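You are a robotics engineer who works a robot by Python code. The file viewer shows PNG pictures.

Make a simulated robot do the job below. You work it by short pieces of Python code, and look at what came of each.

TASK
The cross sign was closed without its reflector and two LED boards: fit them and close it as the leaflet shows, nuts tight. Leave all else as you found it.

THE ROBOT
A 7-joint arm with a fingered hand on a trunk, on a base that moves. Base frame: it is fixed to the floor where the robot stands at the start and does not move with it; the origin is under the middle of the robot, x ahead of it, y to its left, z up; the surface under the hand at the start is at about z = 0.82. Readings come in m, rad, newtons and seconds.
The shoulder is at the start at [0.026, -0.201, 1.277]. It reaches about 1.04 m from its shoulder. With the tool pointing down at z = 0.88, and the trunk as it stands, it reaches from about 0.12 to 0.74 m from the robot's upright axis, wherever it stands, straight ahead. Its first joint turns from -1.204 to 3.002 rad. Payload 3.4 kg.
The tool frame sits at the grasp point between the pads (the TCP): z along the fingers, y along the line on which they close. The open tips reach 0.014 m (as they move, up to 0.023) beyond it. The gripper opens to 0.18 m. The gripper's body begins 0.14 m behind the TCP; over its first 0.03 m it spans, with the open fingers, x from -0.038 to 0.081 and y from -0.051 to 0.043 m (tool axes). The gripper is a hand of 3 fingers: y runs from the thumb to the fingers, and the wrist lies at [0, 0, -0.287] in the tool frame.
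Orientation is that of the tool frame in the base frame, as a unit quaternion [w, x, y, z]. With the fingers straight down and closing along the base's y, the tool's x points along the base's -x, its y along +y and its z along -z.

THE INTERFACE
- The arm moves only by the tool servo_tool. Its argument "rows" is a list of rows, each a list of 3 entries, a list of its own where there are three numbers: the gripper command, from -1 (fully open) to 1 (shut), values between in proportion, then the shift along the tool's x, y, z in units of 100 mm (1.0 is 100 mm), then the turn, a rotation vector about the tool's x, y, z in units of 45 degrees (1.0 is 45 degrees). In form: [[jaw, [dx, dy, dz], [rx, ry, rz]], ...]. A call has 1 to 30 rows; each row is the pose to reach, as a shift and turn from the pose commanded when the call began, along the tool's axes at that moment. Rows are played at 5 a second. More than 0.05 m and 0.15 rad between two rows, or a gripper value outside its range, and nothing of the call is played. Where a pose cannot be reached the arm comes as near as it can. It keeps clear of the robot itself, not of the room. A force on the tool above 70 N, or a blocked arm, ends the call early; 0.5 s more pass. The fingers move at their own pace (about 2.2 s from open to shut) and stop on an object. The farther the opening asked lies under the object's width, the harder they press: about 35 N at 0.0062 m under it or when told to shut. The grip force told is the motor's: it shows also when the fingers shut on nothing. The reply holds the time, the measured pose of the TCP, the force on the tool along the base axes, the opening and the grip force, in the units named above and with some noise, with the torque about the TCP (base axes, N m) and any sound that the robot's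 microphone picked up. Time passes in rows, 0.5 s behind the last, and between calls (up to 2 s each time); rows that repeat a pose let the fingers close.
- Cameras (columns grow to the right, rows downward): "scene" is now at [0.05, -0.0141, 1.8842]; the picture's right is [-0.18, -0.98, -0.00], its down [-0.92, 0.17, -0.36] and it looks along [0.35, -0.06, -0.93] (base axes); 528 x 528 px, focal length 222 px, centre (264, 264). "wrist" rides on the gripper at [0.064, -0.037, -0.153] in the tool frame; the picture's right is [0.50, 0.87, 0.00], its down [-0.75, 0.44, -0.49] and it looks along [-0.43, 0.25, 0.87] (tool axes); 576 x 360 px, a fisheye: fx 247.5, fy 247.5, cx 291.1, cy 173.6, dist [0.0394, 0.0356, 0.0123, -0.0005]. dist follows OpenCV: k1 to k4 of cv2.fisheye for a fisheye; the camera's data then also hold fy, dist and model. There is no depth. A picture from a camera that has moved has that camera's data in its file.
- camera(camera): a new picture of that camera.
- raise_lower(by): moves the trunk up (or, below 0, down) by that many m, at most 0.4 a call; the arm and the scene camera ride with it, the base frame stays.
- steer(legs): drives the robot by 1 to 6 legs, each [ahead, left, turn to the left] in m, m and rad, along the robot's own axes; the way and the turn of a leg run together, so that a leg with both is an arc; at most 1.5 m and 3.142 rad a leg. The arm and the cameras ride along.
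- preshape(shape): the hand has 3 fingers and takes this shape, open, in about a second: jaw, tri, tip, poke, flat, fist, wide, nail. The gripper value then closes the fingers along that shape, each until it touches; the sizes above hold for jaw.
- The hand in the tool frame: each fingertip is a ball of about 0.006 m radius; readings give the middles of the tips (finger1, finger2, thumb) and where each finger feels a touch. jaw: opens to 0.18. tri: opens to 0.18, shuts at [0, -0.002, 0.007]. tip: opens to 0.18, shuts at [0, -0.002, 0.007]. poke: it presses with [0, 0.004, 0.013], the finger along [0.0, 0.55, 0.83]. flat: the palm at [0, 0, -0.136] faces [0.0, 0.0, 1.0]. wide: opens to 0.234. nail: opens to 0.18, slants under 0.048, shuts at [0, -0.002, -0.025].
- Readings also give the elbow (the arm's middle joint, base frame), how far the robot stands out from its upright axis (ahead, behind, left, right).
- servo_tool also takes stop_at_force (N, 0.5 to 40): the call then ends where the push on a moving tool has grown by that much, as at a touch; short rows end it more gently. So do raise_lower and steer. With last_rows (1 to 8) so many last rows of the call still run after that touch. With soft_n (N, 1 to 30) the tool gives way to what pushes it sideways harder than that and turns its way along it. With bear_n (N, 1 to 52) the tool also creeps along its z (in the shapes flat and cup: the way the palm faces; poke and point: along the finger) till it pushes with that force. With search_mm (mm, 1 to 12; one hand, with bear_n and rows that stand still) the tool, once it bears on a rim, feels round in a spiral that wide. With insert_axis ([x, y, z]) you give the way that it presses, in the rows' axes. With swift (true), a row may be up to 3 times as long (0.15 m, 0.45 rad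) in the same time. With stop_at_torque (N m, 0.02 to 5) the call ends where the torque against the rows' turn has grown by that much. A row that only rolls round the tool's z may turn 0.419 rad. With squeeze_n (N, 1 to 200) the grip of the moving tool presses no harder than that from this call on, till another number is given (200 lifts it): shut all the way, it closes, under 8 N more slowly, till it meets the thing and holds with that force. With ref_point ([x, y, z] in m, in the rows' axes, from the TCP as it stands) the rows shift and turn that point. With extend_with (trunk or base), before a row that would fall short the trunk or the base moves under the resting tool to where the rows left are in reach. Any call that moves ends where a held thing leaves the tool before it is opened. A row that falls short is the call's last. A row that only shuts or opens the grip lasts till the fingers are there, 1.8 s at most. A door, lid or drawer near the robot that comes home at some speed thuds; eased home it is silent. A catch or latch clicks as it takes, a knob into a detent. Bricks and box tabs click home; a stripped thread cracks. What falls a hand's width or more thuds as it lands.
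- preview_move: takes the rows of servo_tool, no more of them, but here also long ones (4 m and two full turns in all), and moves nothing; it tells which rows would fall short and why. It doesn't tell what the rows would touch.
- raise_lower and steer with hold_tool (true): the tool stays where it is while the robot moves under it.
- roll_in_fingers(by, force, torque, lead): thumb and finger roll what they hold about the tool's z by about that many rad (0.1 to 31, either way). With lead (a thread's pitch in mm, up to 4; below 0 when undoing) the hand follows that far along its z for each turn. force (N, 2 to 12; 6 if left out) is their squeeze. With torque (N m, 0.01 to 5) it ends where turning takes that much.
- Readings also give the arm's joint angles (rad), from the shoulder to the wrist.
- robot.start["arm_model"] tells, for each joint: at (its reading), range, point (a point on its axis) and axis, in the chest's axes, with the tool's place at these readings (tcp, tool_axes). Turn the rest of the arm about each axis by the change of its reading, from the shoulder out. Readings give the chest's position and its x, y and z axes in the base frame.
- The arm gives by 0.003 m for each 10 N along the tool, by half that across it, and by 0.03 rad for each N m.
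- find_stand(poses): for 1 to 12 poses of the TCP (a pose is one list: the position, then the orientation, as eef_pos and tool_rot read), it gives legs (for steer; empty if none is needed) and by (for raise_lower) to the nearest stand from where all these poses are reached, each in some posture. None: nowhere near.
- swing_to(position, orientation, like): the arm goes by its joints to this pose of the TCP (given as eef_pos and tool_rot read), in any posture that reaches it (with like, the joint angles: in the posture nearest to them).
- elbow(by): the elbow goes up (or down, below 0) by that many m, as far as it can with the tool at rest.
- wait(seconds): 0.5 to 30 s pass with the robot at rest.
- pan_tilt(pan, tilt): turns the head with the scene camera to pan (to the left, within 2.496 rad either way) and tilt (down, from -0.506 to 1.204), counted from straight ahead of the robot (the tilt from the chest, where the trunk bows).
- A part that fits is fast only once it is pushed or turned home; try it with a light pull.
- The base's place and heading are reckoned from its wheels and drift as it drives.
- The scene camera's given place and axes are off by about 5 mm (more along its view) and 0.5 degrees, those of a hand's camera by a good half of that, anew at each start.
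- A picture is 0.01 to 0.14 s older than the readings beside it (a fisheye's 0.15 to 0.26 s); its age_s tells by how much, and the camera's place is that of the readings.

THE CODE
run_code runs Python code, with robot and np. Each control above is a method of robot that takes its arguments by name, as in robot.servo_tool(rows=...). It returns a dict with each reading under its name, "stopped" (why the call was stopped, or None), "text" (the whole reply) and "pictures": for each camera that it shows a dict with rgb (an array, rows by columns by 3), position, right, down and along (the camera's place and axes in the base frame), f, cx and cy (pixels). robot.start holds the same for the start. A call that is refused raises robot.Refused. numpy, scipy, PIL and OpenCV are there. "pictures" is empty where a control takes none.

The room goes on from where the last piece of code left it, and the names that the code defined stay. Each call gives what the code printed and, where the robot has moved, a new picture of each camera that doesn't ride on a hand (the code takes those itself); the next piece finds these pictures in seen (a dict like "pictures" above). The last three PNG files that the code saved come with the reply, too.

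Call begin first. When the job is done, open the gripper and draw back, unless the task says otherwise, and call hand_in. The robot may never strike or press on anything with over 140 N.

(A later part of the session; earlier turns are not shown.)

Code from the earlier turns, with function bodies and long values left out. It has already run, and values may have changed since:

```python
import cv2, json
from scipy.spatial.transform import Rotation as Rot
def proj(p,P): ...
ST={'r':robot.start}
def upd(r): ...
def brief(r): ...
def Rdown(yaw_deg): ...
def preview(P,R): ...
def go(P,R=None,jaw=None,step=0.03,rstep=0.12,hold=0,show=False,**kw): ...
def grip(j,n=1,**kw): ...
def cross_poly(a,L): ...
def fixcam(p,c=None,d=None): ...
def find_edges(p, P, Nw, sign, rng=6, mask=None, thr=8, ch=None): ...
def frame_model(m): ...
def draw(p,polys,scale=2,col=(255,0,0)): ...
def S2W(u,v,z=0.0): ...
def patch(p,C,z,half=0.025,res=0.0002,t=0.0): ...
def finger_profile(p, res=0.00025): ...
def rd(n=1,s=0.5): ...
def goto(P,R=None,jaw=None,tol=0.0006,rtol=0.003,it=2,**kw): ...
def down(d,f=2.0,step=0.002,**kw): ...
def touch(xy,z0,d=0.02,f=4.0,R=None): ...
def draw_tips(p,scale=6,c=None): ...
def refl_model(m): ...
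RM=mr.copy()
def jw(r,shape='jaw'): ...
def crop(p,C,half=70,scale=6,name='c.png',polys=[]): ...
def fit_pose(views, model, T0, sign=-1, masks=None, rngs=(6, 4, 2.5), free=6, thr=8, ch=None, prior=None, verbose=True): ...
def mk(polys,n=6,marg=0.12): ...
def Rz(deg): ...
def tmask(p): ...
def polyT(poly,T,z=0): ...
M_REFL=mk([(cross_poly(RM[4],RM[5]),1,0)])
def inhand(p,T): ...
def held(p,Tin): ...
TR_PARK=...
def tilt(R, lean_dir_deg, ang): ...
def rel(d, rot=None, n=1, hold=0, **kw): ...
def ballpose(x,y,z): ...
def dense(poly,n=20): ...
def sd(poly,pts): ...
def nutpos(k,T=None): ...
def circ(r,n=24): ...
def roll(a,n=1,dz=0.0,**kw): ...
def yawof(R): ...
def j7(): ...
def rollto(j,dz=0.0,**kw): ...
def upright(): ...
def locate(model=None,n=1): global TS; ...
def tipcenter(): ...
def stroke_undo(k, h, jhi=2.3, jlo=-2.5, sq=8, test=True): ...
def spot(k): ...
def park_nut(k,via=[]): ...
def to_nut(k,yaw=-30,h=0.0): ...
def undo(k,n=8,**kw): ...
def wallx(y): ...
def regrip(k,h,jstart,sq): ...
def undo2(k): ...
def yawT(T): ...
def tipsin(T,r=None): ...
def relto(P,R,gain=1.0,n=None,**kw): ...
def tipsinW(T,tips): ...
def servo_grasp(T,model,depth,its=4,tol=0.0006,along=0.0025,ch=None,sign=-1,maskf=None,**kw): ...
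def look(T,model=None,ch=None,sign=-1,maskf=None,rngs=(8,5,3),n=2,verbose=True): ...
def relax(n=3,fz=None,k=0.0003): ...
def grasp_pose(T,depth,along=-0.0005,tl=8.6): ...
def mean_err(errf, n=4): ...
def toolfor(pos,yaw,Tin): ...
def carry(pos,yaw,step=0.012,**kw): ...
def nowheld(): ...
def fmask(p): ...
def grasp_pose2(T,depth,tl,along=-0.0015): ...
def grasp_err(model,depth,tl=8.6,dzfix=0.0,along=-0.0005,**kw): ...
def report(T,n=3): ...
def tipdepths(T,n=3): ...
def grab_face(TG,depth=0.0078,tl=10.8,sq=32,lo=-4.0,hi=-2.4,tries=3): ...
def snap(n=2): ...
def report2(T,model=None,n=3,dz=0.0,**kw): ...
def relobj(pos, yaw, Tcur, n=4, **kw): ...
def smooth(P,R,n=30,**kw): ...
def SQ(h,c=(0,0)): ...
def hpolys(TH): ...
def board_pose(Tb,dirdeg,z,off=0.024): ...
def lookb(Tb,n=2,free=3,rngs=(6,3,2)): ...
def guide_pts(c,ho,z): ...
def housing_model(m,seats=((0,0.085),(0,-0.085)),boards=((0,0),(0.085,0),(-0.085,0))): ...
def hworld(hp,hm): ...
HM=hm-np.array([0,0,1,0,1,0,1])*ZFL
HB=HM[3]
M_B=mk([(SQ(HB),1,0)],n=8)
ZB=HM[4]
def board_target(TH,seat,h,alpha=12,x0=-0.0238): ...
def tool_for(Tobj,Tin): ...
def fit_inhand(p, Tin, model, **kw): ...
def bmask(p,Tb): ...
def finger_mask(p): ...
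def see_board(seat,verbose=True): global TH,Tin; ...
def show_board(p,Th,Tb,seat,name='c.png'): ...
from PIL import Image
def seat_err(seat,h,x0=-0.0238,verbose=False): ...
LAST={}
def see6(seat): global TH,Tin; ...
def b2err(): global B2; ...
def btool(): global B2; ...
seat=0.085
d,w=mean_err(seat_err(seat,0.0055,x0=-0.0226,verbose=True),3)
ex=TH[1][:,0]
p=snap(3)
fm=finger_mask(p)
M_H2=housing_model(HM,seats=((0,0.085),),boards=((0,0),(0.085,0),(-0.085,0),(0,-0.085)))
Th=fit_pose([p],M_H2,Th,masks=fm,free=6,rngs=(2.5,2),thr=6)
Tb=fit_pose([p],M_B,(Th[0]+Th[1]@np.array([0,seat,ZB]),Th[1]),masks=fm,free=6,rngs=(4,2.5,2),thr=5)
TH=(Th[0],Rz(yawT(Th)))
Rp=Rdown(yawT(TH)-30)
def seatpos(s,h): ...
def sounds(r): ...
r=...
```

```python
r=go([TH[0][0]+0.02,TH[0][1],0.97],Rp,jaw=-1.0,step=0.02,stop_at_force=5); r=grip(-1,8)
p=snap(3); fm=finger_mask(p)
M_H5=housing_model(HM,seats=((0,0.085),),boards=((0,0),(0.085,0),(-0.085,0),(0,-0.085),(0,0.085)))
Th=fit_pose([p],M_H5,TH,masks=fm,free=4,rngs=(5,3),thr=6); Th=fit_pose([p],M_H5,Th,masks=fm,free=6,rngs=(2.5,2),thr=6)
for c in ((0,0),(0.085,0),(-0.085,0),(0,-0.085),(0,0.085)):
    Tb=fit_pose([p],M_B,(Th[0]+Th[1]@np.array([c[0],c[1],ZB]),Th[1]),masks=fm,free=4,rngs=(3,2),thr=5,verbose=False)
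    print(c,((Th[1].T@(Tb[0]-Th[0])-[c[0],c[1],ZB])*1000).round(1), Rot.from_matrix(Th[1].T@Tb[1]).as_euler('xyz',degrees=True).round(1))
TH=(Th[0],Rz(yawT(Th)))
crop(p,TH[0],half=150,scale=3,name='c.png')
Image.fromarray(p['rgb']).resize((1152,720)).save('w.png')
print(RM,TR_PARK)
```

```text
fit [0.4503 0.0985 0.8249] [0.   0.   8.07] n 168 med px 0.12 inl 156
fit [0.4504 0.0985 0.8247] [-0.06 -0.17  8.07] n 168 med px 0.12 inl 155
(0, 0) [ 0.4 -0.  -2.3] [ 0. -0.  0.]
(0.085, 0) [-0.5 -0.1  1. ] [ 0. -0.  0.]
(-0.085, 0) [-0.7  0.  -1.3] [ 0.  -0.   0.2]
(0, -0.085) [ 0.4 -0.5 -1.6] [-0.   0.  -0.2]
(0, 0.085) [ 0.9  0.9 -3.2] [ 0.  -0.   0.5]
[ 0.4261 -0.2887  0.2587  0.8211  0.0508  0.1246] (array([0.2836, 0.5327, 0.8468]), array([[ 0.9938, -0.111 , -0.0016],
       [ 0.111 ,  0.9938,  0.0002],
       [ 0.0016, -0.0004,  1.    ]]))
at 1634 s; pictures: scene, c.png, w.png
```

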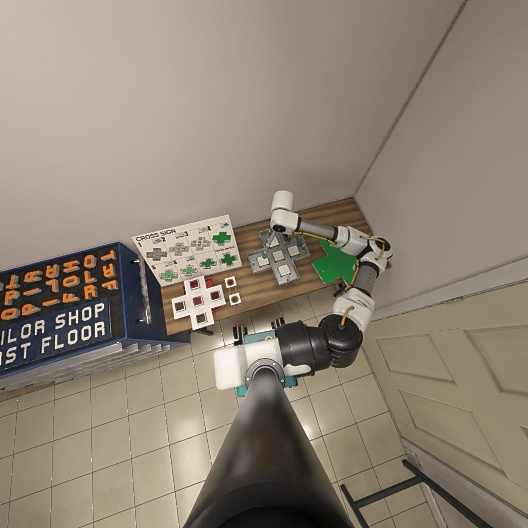

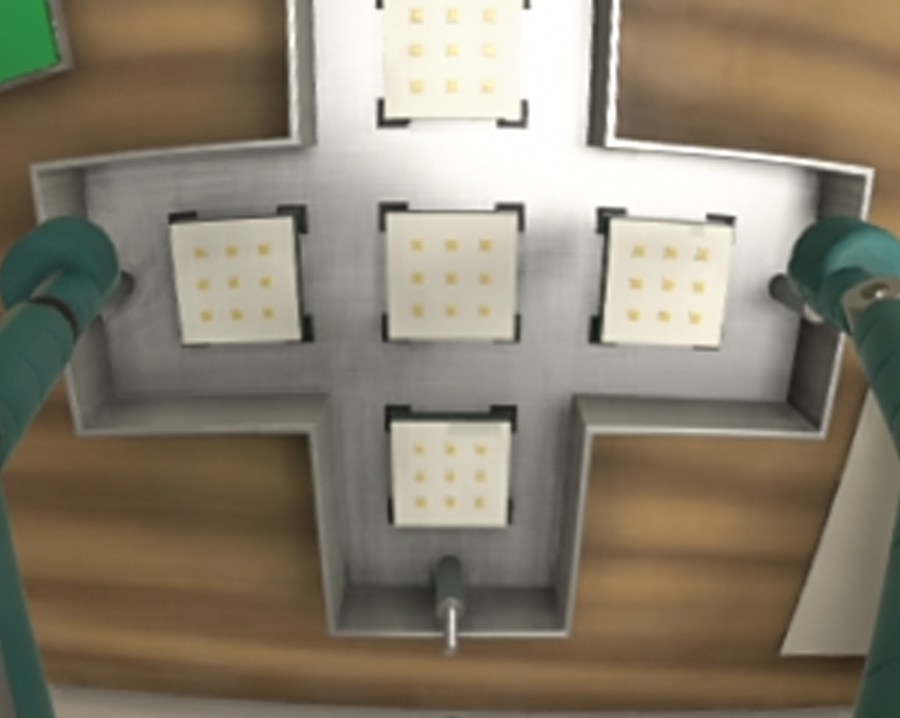

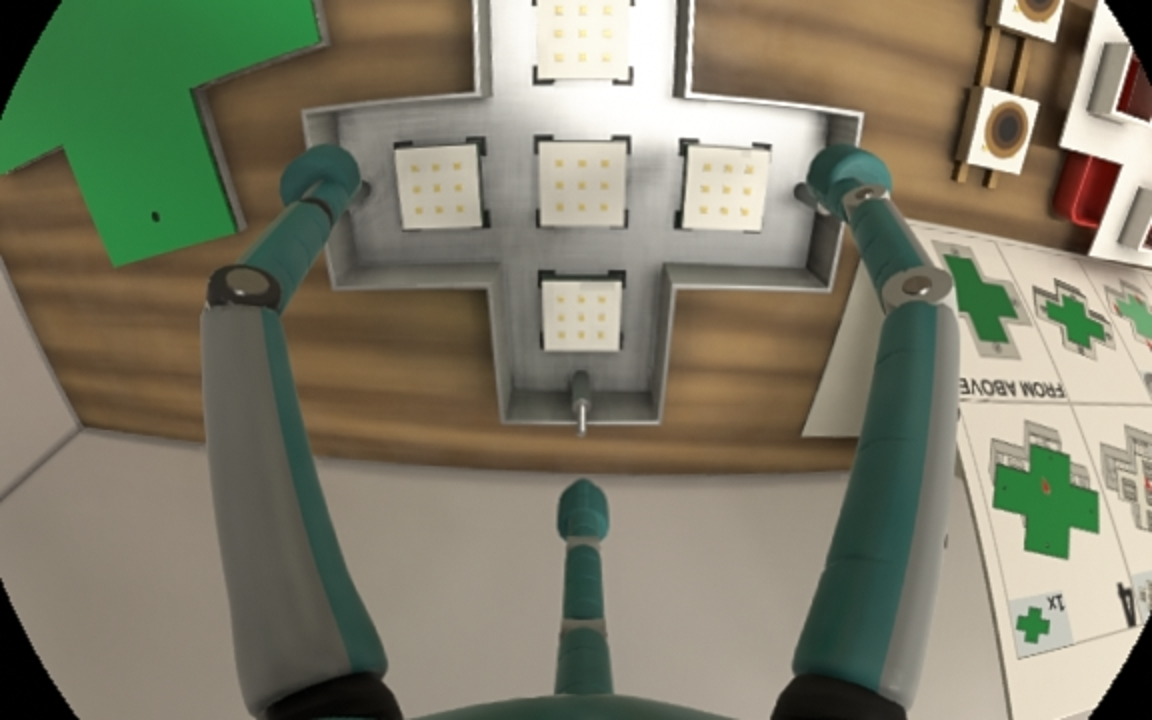

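```python
r=grip(jw(0.0375),7)
TR=(TR_PARK[0].copy(),Rz(yawT(TR_PARK)))
Rr_=Rdown(yawT(TR))
print(preview([0.325,0.29,0.965],Rr_)); print(preview([0.2836,0.5327,0.93],Rr_))
r=go([0.325,0.29,0.965],Rr_,step=0.025,stop_at_force=8); print(brief(r),r['elbow'])
r=go([0.2836,0.5277,0.93],Rr_,step=0.025,stop_at_force=8); print(brief(r),r['elbow'],r['joint_angles'] if 'joint_angles' in r else '')
TR,p=look(TR,M_REFL)
Image.fromarray(p['rgb']).resize((1152,720)).save('w.png')
crop(p,TR[0],half=170,scale=3,name='c.png',polys=[polyT(cross_poly(RM[4],RM[5]),TR)])
```

```text
every row is in reach
fingertips at the last pose, as now bent (base frame): [[0.29, 0.305, 0.956], [0.355, 0.312, 0.955], [0.329, 0.252, 0.956]]
every row is in reach
fingertips at the last pose, as now bent (base frame): [[0.249, 0.548, 0.92], [0.315, 0.555, 0.92], [0.288, 0.495, 0.921]]
clock 1646.8 | eef_pos [0.3243, 0.2898, 0.9639] | tool_rot [0.0, -0.053, 0.999, 0.001] | force [-0.6, -0.1, -0.2] | ft_torque [-0.01, 0.03, -0.03] | width 0.063 | gripper_force 0.1 | stopped None [0.3296, -0.0708, 1.1974]
clock 1657.2 | eef_pos [0.2835, 0.5276, 0.9284] | tool_rot [0.001, -0.056, 0.998, 0.0] | force [-0.1, 0.5, -0.9] | ft_torque [0.02, 0.03, 0.0] | width 0.063 | gripper_force 0.1 | stopped None [0.3502, 0.1691, 1.1953] 
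fit [0.2844 0.5325 0.8464] [-0.12 -0.15  6.48] n 53 med px 0.05 inl 50
at 1658 s; pictures: scene, w.png, c.png
```

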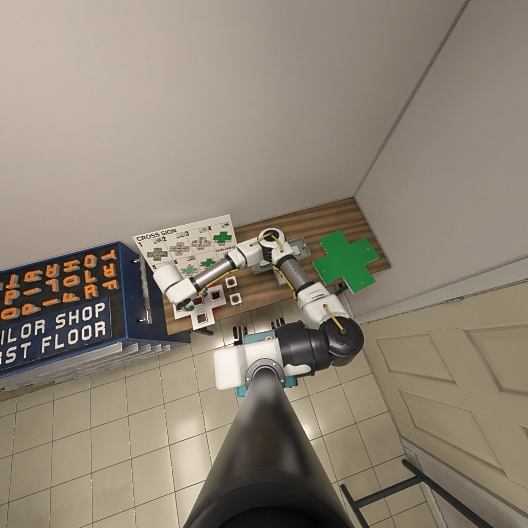

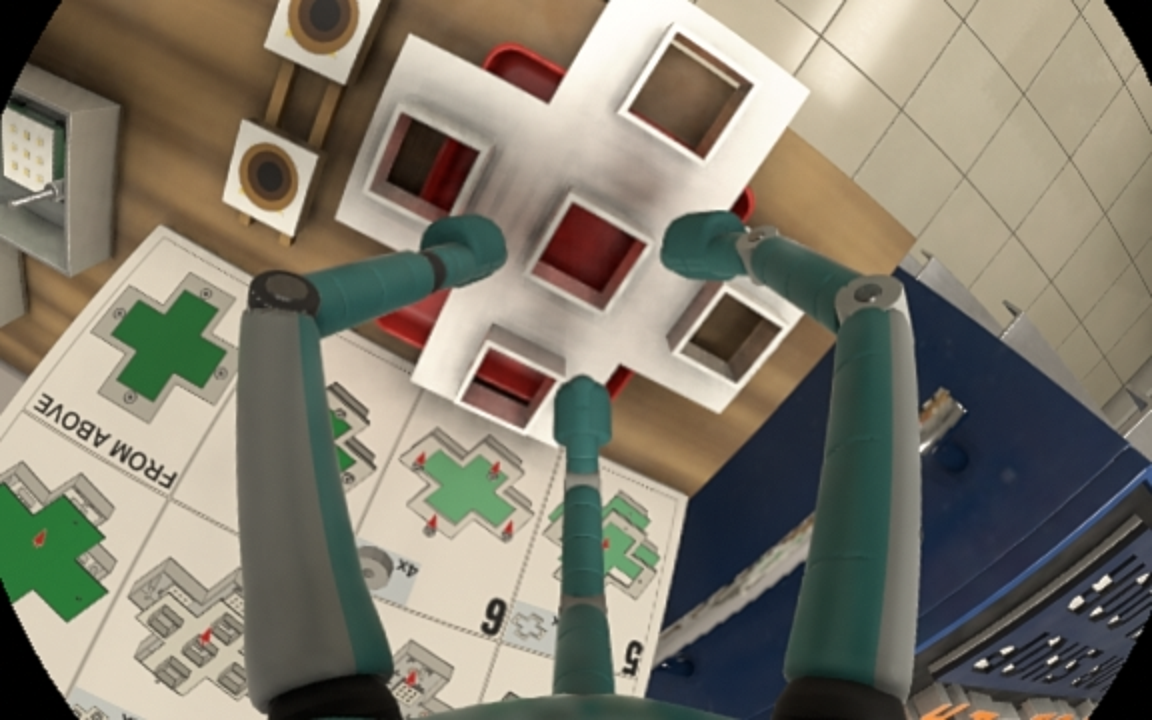

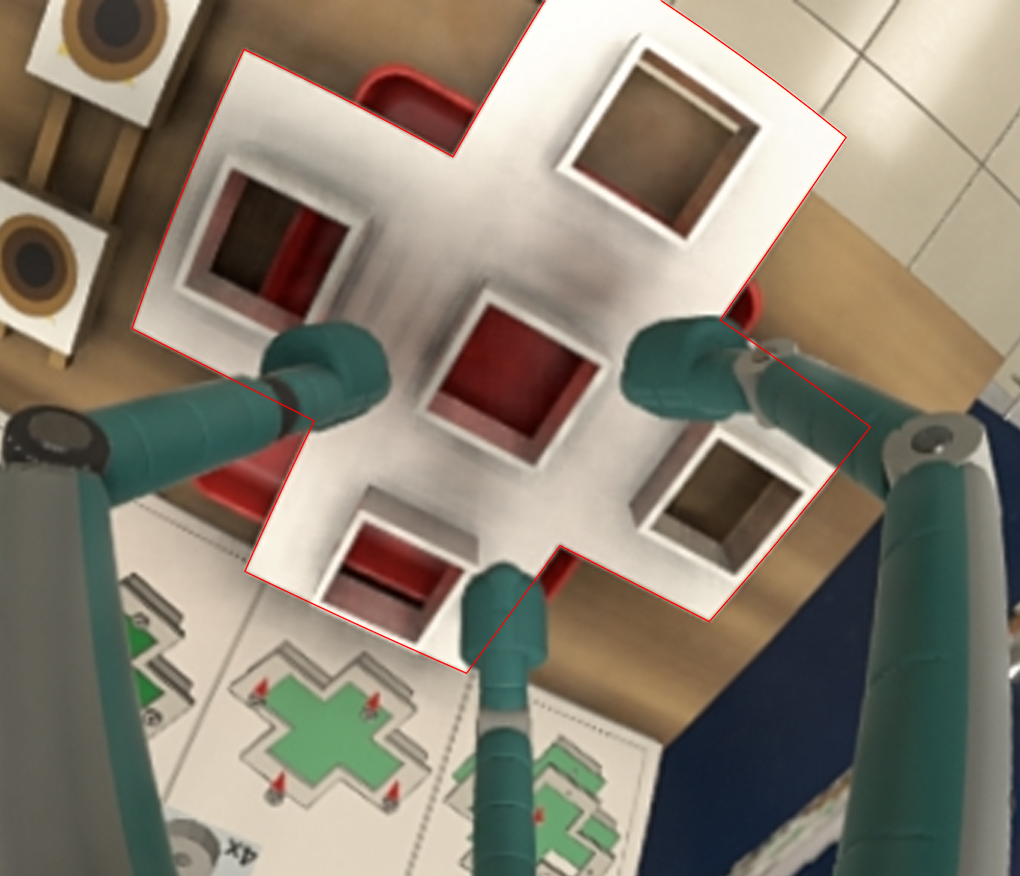

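```python
import linecache
ks=[k for k in linecache.cache if not k.startswith('/')]
print(len(ks),ks[:3],ks[-3:])
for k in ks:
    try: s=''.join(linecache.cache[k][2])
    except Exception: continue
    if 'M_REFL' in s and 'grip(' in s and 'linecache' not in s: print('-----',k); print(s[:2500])
```

```text
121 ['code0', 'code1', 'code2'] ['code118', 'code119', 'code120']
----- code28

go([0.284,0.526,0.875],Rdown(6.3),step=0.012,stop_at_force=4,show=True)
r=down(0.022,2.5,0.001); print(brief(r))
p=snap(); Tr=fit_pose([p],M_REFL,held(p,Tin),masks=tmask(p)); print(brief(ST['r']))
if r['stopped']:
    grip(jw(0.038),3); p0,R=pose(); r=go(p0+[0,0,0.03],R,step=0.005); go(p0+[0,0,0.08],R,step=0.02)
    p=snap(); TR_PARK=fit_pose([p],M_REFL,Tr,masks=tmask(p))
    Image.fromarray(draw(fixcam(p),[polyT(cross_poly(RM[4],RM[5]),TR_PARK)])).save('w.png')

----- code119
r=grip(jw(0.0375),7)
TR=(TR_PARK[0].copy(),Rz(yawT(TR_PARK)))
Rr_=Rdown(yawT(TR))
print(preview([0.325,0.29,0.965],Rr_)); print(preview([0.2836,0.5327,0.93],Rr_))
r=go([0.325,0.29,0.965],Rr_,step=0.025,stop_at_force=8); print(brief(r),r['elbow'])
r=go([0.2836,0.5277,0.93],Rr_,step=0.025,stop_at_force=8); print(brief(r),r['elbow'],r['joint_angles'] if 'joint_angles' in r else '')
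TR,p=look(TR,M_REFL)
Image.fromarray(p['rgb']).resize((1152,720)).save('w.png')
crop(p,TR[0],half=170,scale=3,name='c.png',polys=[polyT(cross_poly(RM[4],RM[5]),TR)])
at 1658 s; pictures: none, as the robot has not moved
```

```python
def refl_err(h):
    def f():
        global TR
        p=snap(2); TR=fit_pose([p],M_REFL,TR,masks=finger_mask(p),free=4,rngs=(4,2.5),verbose=False)
        R=Rdown(yawT(TR)); P=TR[0]+R@np.array([0,-0.005,0])+[0,0,h]
        LAST['p']=p
        return P-p['tcp'],Rot.from_matrix(R@p['R'].T).as_rotvec()
    return f
TR=(TR[0],Rz(yawT(TR))); R=Rdown(yawT(TR))
r=go(TR[0]+R@np.array([0,-0.005,0])+[0,0,0.042],R,step=0.01,stop_at_force=3); print(brief(r))
d,w=mean_err(refl_err(0.040),4); r=rel(d,w,n=2)
r=down(0.0235,f=2.5,step=0.002); print(brief(r))
d,w=mean_err(refl_err(0.0165),2)
p=LAST['p']; Image.fromarray(p['rgb']).resize((1152,720)).save('w.png')
```

```text
clock 1659.8 | eef_pos [0.2861, 0.5271, 0.8889] | tool_rot [0.001, -0.056, 0.998, 0.0] | force [-0.7, -0.3, 0.9] | ft_torque [-0.03, 0.0, -0.01] | width 0.063 | gripper_force 0.1 | stopped None
  mean err [-1.1 -0.5 -3. ] [ 0.02  0.19 -0.05] sd [0.4 0.3 0.4]
clock 1668.1 | eef_pos [0.2851, 0.5261, 0.862] | tool_rot [0.001, -0.056, 0.998, 0.001] | force [0.0, 0.0, -0.4] | ft_torque [0.0, 0.02, 0.02] | width 0.063 | gripper_force 0.0 | stopped None
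  mean err [ 0.1  0.2 -0.3] [ 0.04  0.25 -0.04] sd [0.1 0.2 0.3]
at 1669 s; pictures: scene, w.png
```

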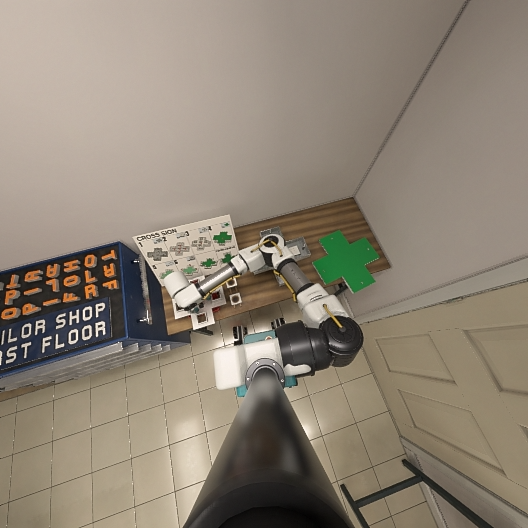

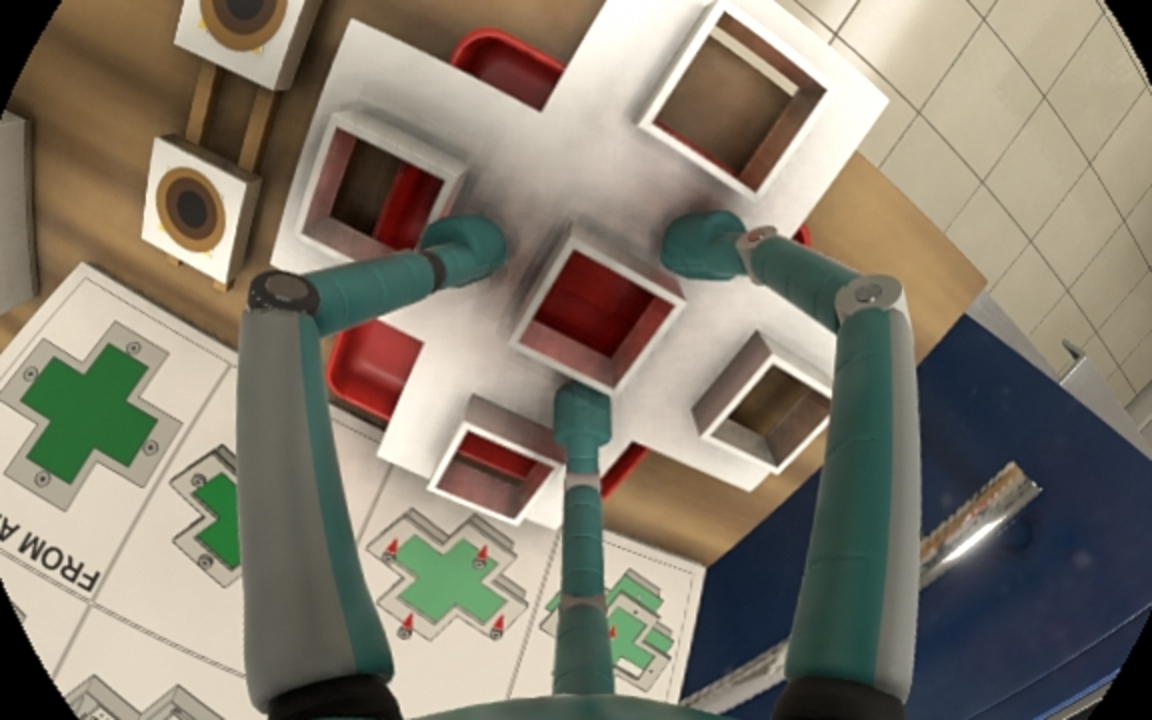

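```python
r=grip(1.0,8,squeeze_n=12); r=grip(1.0,3); print(brief(r),r['fingertips'],r['touch'])
TR,p=look(TR,M_REFL,maskf=finger_mask,rngs=(5,3)); Tin=inhand(p,TR); print(Tin[0]*1000)
r=rel([0,0,0.012],n=5); print(brief(r))
Tr,p=look(held(p,Tin) if False else nowheld(),M_REFL,maskf=finger_mask,rngs=(5,3)); Tin=inhand(p,Tr); print(Tin[0]*1000,Rot.from_matrix(Rdown(0)@Tin[1]).as_euler('xyz',degrees=True))
r=rel([-0.003,0,0.07],n=10); print(brief(r))
Tr,p=look(nowheld(),M_REFL,maskf=finger_mask,rngs=(5,3)); Tin=inhand(p,Tr); print(Tin[0]*1000,Rot.from_matrix(Rdown(0)@Tin[1]).as_euler('xyz',degrees=True))
Image.fromarray(draw(fixcam(p),[polyT(cross_poly(RM[4],RM[5]),Tr)])).save('w.png')
```

```text
clock 1673.1 | eef_pos [0.2837, 0.5261, 0.8628] | tool_rot [0.001, -0.056, 0.998, 0.001] | force [0.6, 0.1, 0.3] | ft_torque [0.04, 0.0, 0.01] | width 0.0419 | gripper_force 11.9 | stopped None [[0.0264, 0.0154, 0.0062], [-0.0254, 0.015, 0.0072], [0.0009, -0.0198, 0.0063]] [[0.0226, 0.0153, 0.007], [-0.0231, 0.015, 0.0063], [-0.0002, -0.016, 0.0061]]
fit [0.2816 0.5346 0.848 ] [-0.56 -0.01  6.28] n 40 med px 0.03 inl 40
[ 0.0907  7.4697 16.1693]
clock 1675.0 | eef_pos [0.2835, 0.5254, 0.8757] | tool_rot [0.001, -0.056, 0.998, 0.001] | force [-0.4, 1.3, -1.5] | ft_torque [-0.01, 0.02, -0.01] | width 0.0417 | gripper_force 12.3 | stopped None
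fit [0.2826 0.5338 0.8591] [-1.56  0.04  6.25] n 40 med px 0.04 inl 40
[ 0.067  7.503 16.307] [-1.4467  0.2263 -0.2071]
clock 1678.0 | eef_pos [0.2807, 0.5255, 0.9448] | tool_rot [0.0, -0.057, 0.998, -0.003] | force [-0.7, 0.4, -0.8] | ft_torque [-0.02, 0.0, 0.0] | width 0.0403 | gripper_force 12.2 | stopped None
fit [0.2792 0.535  0.9285] [-0.32  0.2   6.26] n 38 med px 0.05 inl 38
[-0.0209  8.1493 16.5666] [ 0.1157  0.1737 -0.2922]
at 1679 s; pictures: scene, w.png
```

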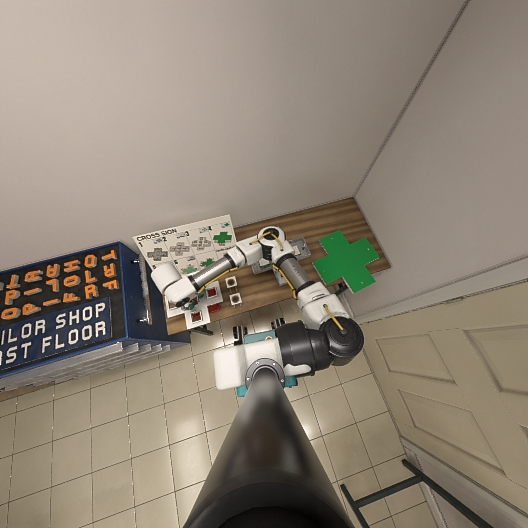

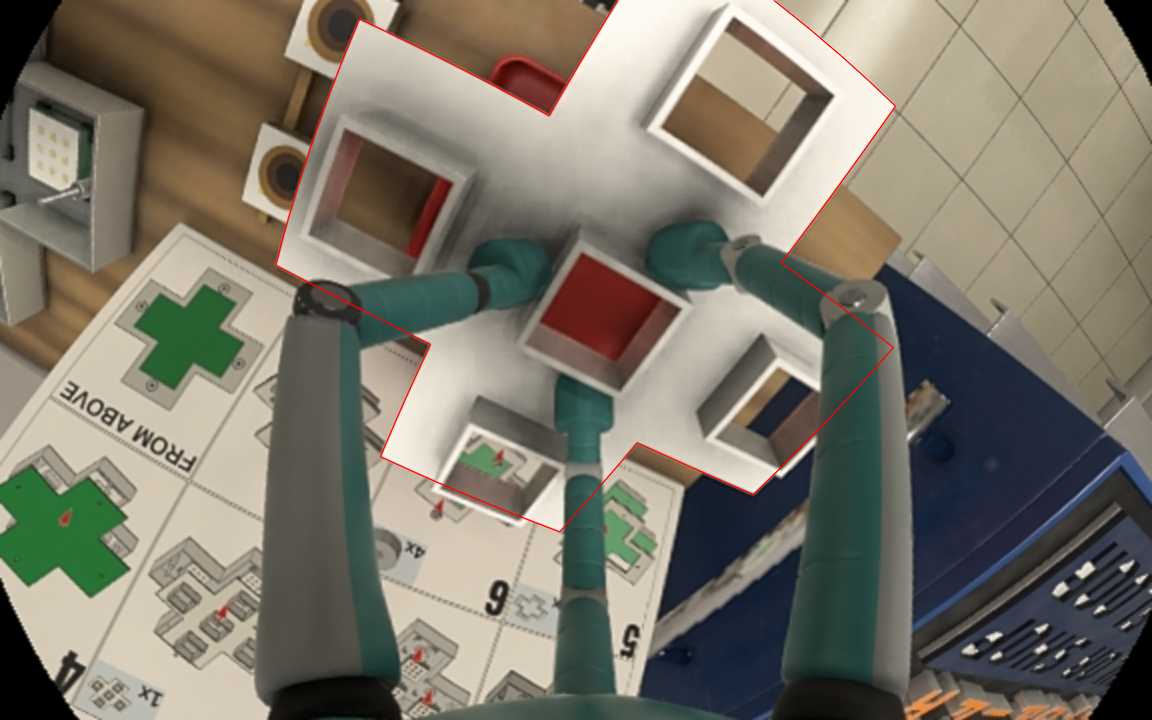

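```python
r=smooth([0.325,0.29,0.965],Rdown(6.3),n=26); print(brief(r))
r=smooth([0.41,0.11,0.965],Rdown(8),n=22); print(brief(r))
Tr,p=look(nowheld(),M_REFL,maskf=finger_mask,rngs=(5,3)); Tin=inhand(p,Tr); print(Tin[0]*1000,Rot.from_matrix(Rdown(0)@Tin[1]).as_euler('xyz',degrees=True))
r=smooth(*toolfor([TH[0][0],TH[0][1],0.915],yawT(TH),Tin),n=14); print(brief(r))
Tr,p=look(nowheld(),M_REFL,maskf=finger_mask,rngs=(5,3)); Tin=inhand(p,Tr); print(Tin[0]*1000,Rot.from_matrix(Rdown(0)@Tin[1]).as_euler('xyz',degrees=True))
Image.fromarray(draw(fixcam(p),[polyT(cross_poly(RM[4],RM[5]),Tr),polyT(cross_poly(HM[0],HM[1]),TH,HM[2])],3)).save('w.png')
```

```text
clock 1684.0 | eef_pos [0.3252, 0.2914, 0.9656] | tool_rot [-0.001, -0.057, 0.998, -0.001] | force [-0.6, 0.0, -1.2] | ft_torque [-0.01, 0.03, 0.02] | width 0.0398 | gripper_force 12.3 | stopped None
clock 1689.1 | eef_pos [0.409, 0.1082, 0.9639] | tool_rot [-0.003, -0.066, 0.998, 0.0] | force [0.0, 0.0, -1.3] | ft_torque [-0.02, -0.02, 0.01] | width 0.0407 | gripper_force 12.4 | stopped None
fit [0.4078 0.1188 0.9487] [-0.18  0.36  7.88] n 40 med px 0.06 inl 40
[ 0.2074  8.4292 16.5666] [-0.2493  0.1103  0.2602]
clock 1693.0 | eef_pos [0.4521, 0.0893, 0.9319] | tool_rot [0.005, -0.069, 0.998, 0.003] | force [0.3, 0.4, -1.4] | ft_torque [-0.01, -0.01, 0.0] | width 0.0407 | gripper_force 12.2 | stopped None
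fit [0.4519 0.0992 0.9161] [ 0.11 -0.55  7.4 ] n 39 med px 0.08 inl 39
[-0.0415  8.4431 16.4551] [-0.0849 -0.0454 -0.517 ]
at 1694 s; pictures: scene, w.png
```

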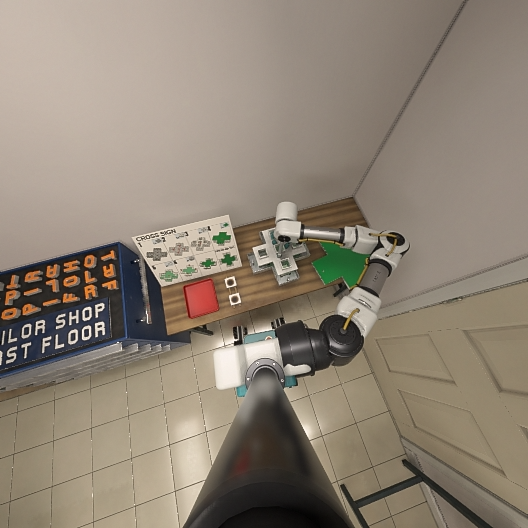

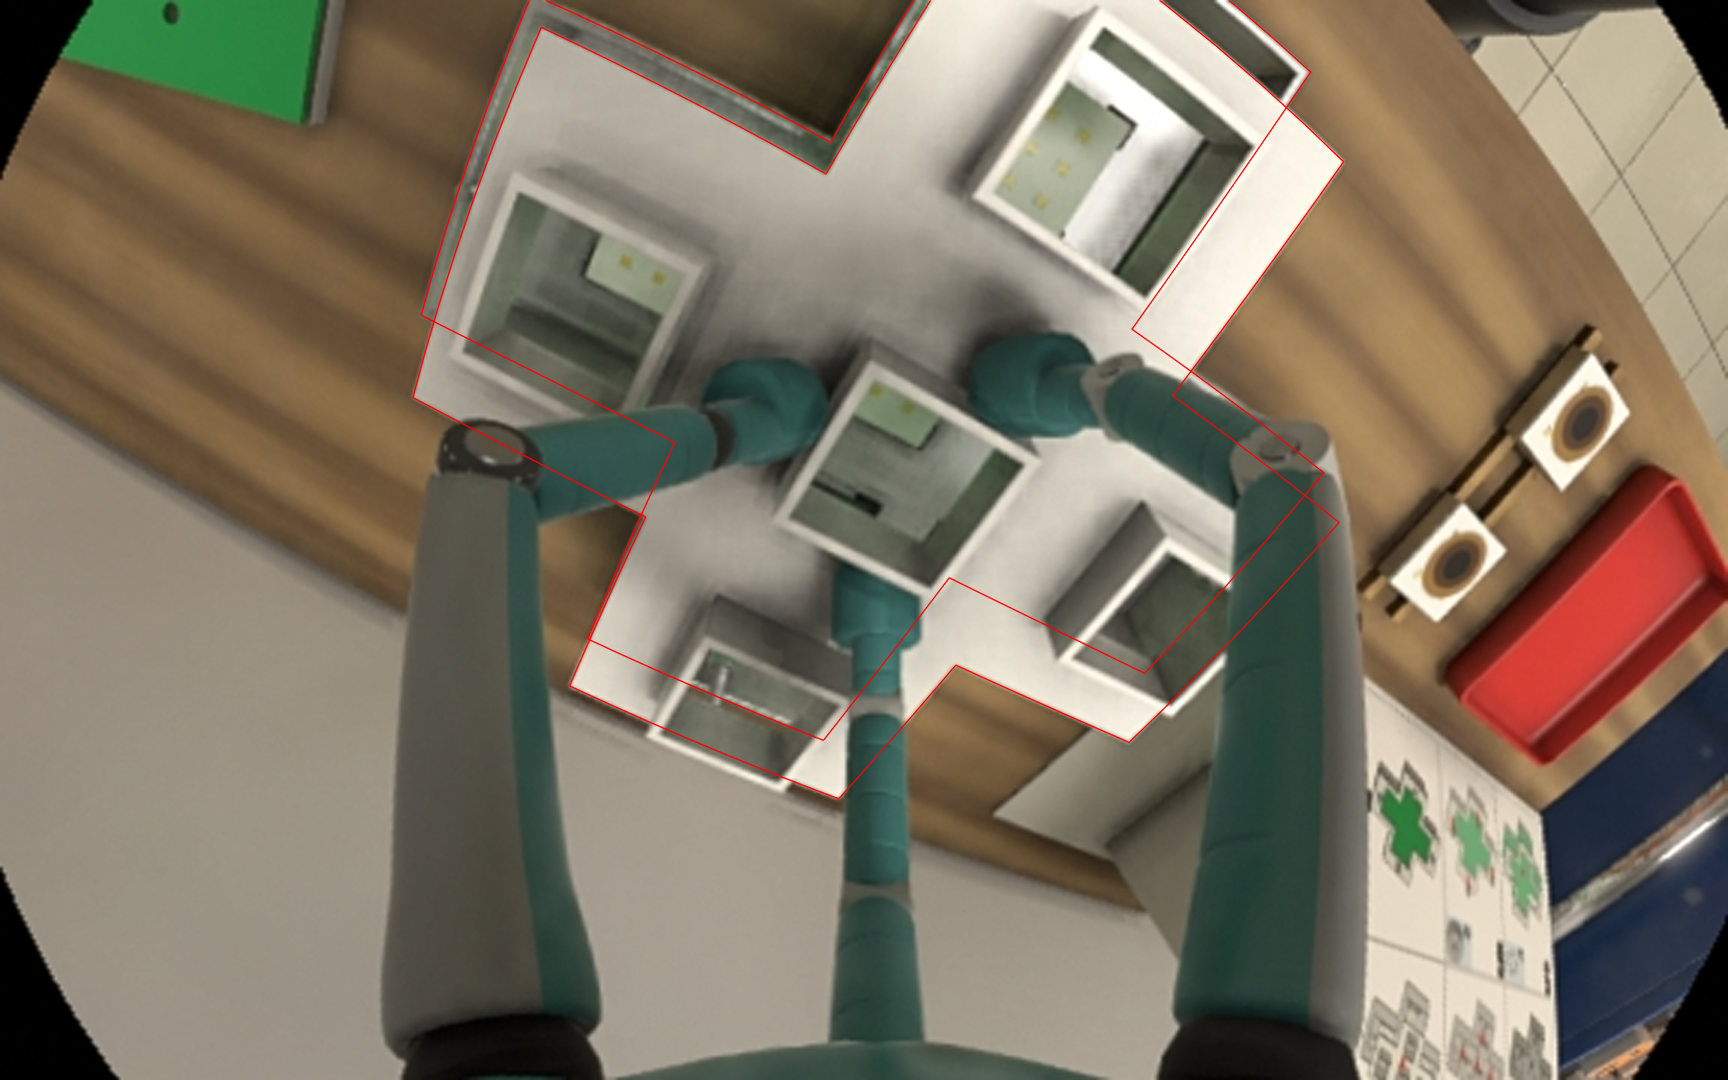

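```python
def pmask(p,poly,T,zs=(0,),dil=5):
    m=np.zeros((360,576),np.uint8); q=fixcam(p)
    for z in zs:
        P=polyT(poly,T,z); Pd=np.vstack([np.linspace(P[i],P[(i+1)%len(P)],12,endpoint=False) for i in range(len(P))])
        cv2.fillPoly(m,[proj(q,Pd).round().astype(np.int32)],1)
    return cv2.dilate(m,np.ones((dil,dil),np.uint8))>0
M_RIM=mk([(cross_poly(HM[0],HM[1]),1,HM[2])],n=8)
def refl_mask(p,Tr):
    m=pmask(p,cross_poly(RM[4],RM[5]),Tr,dil=3)
    for c in ((0.085,0),(-0.085,0),(0,0.085),(0,-0.085)): m|=pmask(p,SQ(0.0225,c),Tr,zs=(0,0.01,0.021),dil=5)
    return m
def see_refl(verbose=True,fitin=True):
    global Tin,TH
    p=snap(2); fm=finger_mask(p)
    if fitin: Tin=fit_inhand(p,Tin,M_REFL,masks=fm,free=6,rngs=(2,1.5),verbose=False)
    Tr=held(p,Tin)
    Th=fit_pose([p],M_RIM,TH,masks=fm|refl_mask(p,Tr),free=3,rngs=(3,2),thr=5,verbose=False)
    Th=fit_pose([p],M_RIM,Th,masks=fm|refl_mask(p,Tr),free=4,rngs=(2,1.5),thr=5,verbose=verbose)
    o=Th[1].T@(Tr[0]-Th[0]); Rr=Th[1].T@Tr[1]
    if verbose: print('  refl in housing',(o*1000).round(1),Rot.from_matrix(Rr).as_euler('xyz',degrees=True).round(2),'inhand',(Tin[0]*1000).round(1),ST['r']['force'])
    LAST['r']=(p,Th,Tr)
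    return p,Th,Tr
def show_refl(name='w.png'):
    p,Th,Tr=LAST['r']; Image.fromarray(draw(fixcam(p),[polyT(cross_poly(RM[4],RM[5]),Tr),polyT(cross_poly(HM[0],HM[1]),Th,HM[2])],3)).save(name)
p,Th,Tr=see_refl()
r=relobj([TH[0][0],TH[0][1],0.876],yawT(TH),Tr,n=12,stop_at_force=3); print(brief(r))
def refl_in_err(z):
    def f():
        p,Th,Tr=see_refl()
        Rd=Rz(yawT(Th))@Tr[1].T; P=Th[0]+[0,0,z]+Rd@(p['tcp']-Tr[0])
        return P-p['tcp'],Rot.from_matrix(Rd).as_rotvec()
    return f
d,w=mean_err(refl_in_err(HM[2]+0.008),4); show_refl()
```

```text
fit [0.45   0.0979 0.8236] [0.   0.   7.77] n 22 med px 0.10 inl 21
  refl in housing [ 2.   1.  92.6] [ 0.13 -0.54 -0.32] inhand [-0.   8.4 16.5] [0.0, -0.6, -1.3]
clock 1696.9 | eef_pos [0.4504, 0.0897, 0.8927] | tool_rot [-0.002, -0.074, 0.997, 0.004] | force [0.3, -0.2, -0.7] | ft_torque [0.0, -0.02, 0.0] | width 0.0408 | gripper_force 12.2 | stopped None
fit [0.4493 0.0996 0.8242] [0.   0.   7.99] n 34 med px 0.11 inl 31
  refl in housing [ 0.6 -0.  51.7] [0.24 0.25 0.08] inhand [-0.1  8.5 16.6] [0.1, 0.1, -2.0]
fit [0.4494 0.0995 0.8241] [0.   0.   7.99] n 33 med px 0.12 inl 29
  refl in housing [ 0.6 -0.  51.7] [0.27 0.26 0.08] inhand [-0.1  8.5 16.6] [0.3, -0.7, -0.3]
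fit [0.4496 0.0996 0.8237] [0.   0.   7.98] n 33 med px 0.12 inl 30
  refl in housing [ 0.7 -0.1 51.7] [0.25 0.25 0.09] inhand [-0.1  8.5 16.6] [0.1, 0.4, -1.0]
fit [0.4491 0.0993 0.8239] [0.   0.   7.99] n 33 med px 0.09 inl 29
  refl in housing [ 0.9  0.1 52.5] [0.3  0.13 0.3 ] inhand [ 0.   8.4 16.5] [0.3, 1.0, -1.9]
  mean err [-0.8 -0.  -4. ] [-0.23 -0.26 -0.13] sd [0.1 0.1 0.4]
at 1700 s; pictures: scene, w.png
```

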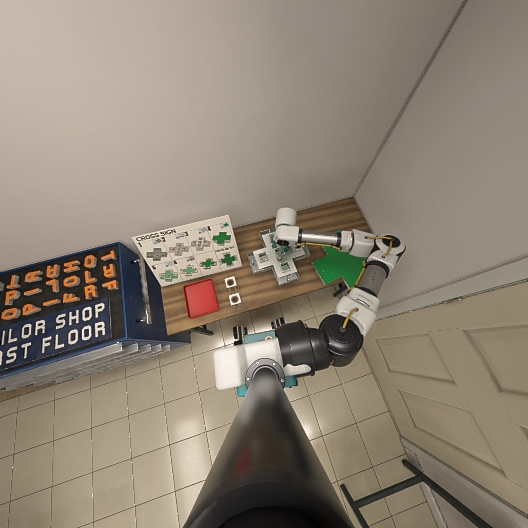

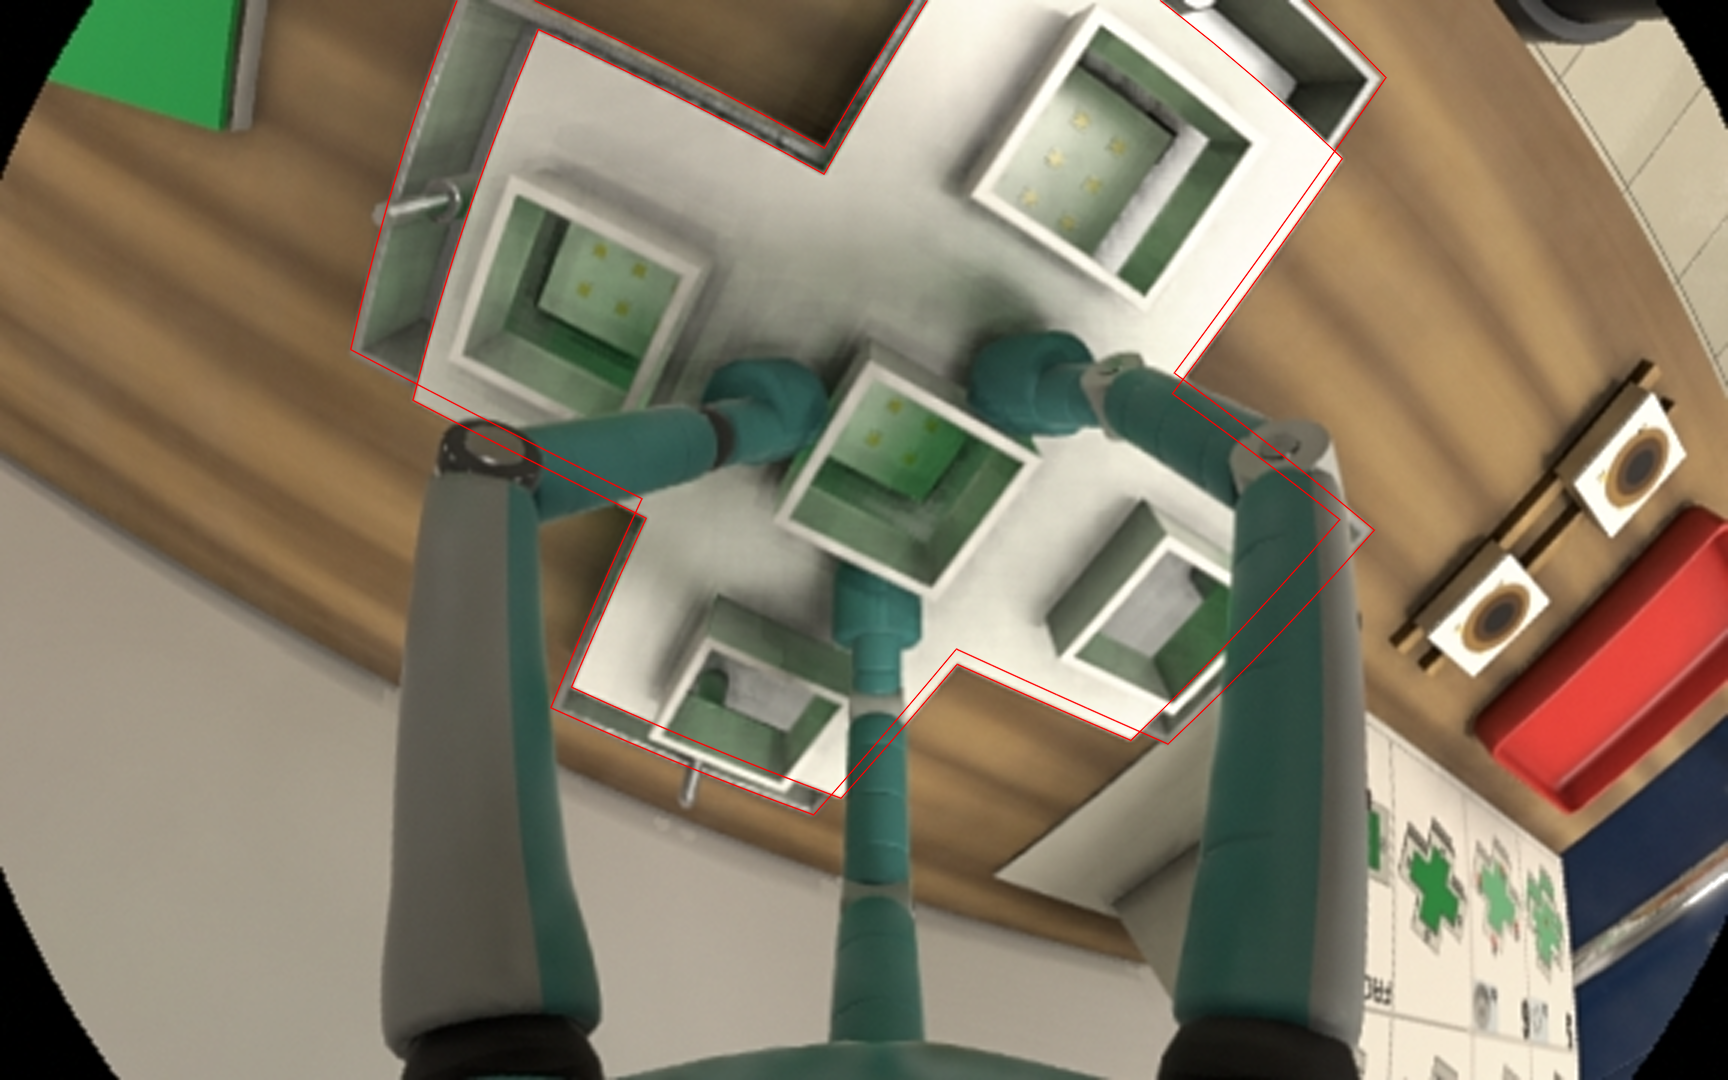

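```python
r=rel(d+[0,0,-0.001],w,n=4,stop_at_force=2); print(brief(r))
d,w=mean_err(refl_in_err(HM[2]+0.007),3)
r=rel([d[0],d[1],-0.013],w,n=14,stop_at_force=2); print(brief(r),sounds(r))
see_refl(fitin=False); show_refl()
```

```text
clock 1701.3 | eef_pos [0.4484, 0.0892, 0.888] | tool_rot [0.001, -0.073, 0.997, -0.001] | force [-1.0, 0.6, -2.1] | ft_torque [-0.04, 0.01, 0.01] | width 0.0408 | gripper_force 12.3 | stopped None
fit [0.448  0.099  0.8246] [0.   0.   7.88] n 34 med px 0.17 inl 28
  refl in housing [ 0.  -0.3 47.5] [-0.39 -0.1   0.3 ] inhand [-0.1  8.5 16.6] [0.1, 0.4, -1.3]
fit [0.4481 0.099  0.8247] [0.   0.   7.86] n 34 med px 0.17 inl 28
  refl in housing [-0.  -0.3 47.7] [-0.15  0.22  0.39] inhand [-0.   8.5 16.5] [0.1, 0.1, -1.5]
fit [0.4481 0.0989 0.8247] [0.   0.   7.87] n 34 med px 0.15 inl 28
  refl in housing [ 0.  -0.3 47.6] [-0.16  0.21  0.38] inhand [-0.   8.5 16.5] [0.0, 0.2, -1.4]
  mean err [-0.1  0.2  0.1] [ 0.25 -0.08 -0.36] sd [0.1 0.  0.4]
clock 1706.6 | eef_pos [0.4495, 0.0894, 0.8791] | tool_rot [0.001, -0.074, 0.997, 0.004] | force [-0.2, 0.6, -0.3] | ft_torque [-0.01, 0.02, 0.0] | width 0.0412 | gripper_force 12.0 | stopped stopped in row 13: the force on the tool changed by as much as was asked; the commanded pose now lies on the row's line, as far along as the tool got []
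fit [0.4499 0.0979 0.8239] [0.  0.  8.1] n 48 med px 0.15 inl 40
  refl in housing [-0.8  0.8 38.9] [0.35 0.11 0.12] inhand [-0.   8.5 16.5] [0.2, -0.5, -0.7]
at 1707 s; pictures: scene, w.png
```

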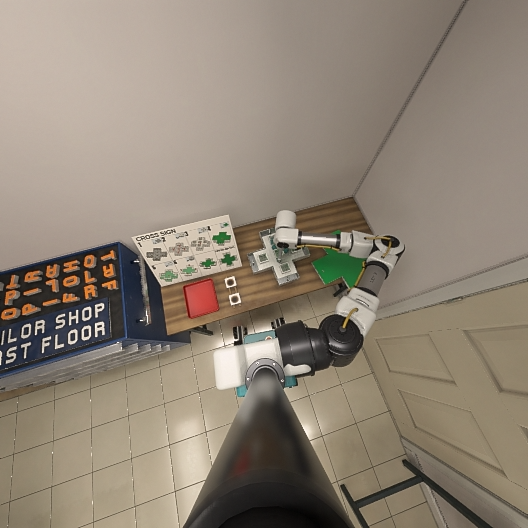

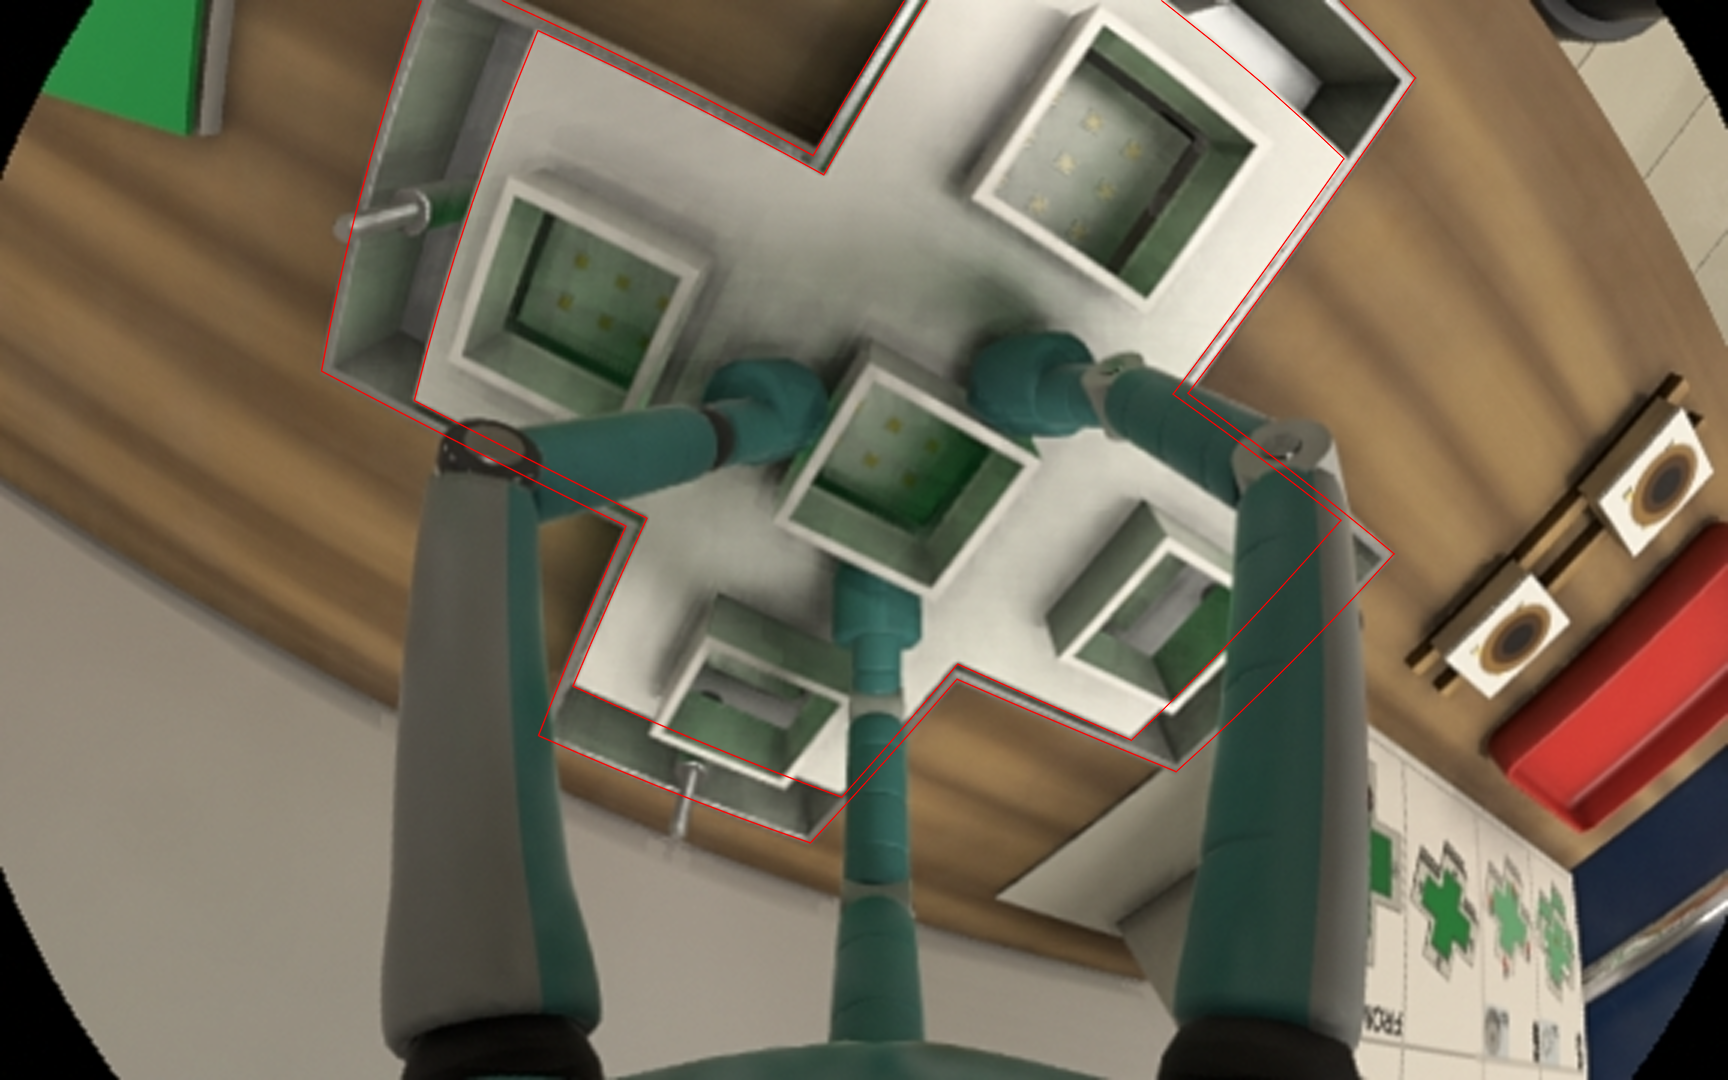

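```python
dd=TH[1]@np.array([0.0005,-0.0005,0])
r=rel(dd+[0,0,-0.004],None,n=4,stop_at_force=2.5); print(brief(r),sounds(r))
r=down(0.022,f=3,step=0.001); print(brief(r),sounds(r))
see_refl(fitin=False); show_refl(); r=upd(robot.wait(seconds=1)); print(brief(r),r['touch'])
```

```text
clock 1708.7 | eef_pos [0.4499, 0.0896, 0.8782] | tool_rot [0.001, -0.074, 0.997, 0.004] | force [-0.4, 0.3, -0.2] | ft_torque [-0.02, 0.07, 0.0] | width 0.0414 | gripper_force 12.5 | stopped stopped in row 4: the force on the tool changed by as much as was asked; the commanded pose now lies on the row's line, as far along as the tool got []
clock 1710.0 | eef_pos [0.4498, 0.0896, 0.8777] | tool_rot [0.001, -0.074, 0.997, 0.004] | force [0.0, -0.6, 0.4] | ft_torque [-0.04, 0.07, 0.03] | width 0.0418 | gripper_force 12.6 | stopped stopped in row 4: the force on the tool changed by as much as was asked; the commanded pose now lies on the row's line, as far along as the tool got []
fit [0.4495 0.0986 0.8237] [0.   0.   8.17] n 47 med px 0.14 inl 40
  refl in housing [-0.6  0.4 37.2] [0.32 0.23 0.13] inhand [-0.   8.5 16.5] [-0.7, -0.5, 0.6]
clock 1711.5 | eef_pos [0.4499, 0.0896, 0.8777] | tool_rot [0.001, -0.074, 0.997, 0.004] | force [0.1, 0.4, 0.6] | ft_torque [-0.04, 0.06, 0.03] | width 0.0405 | gripper_force 11.8 | stopped None [[0.0226, 0.0166, 0.006], [-0.0232, 0.0167, 0.0072], [0.0, -0.0154, 0.0072]]
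at 1711 s; pictures: scene, w.png
```

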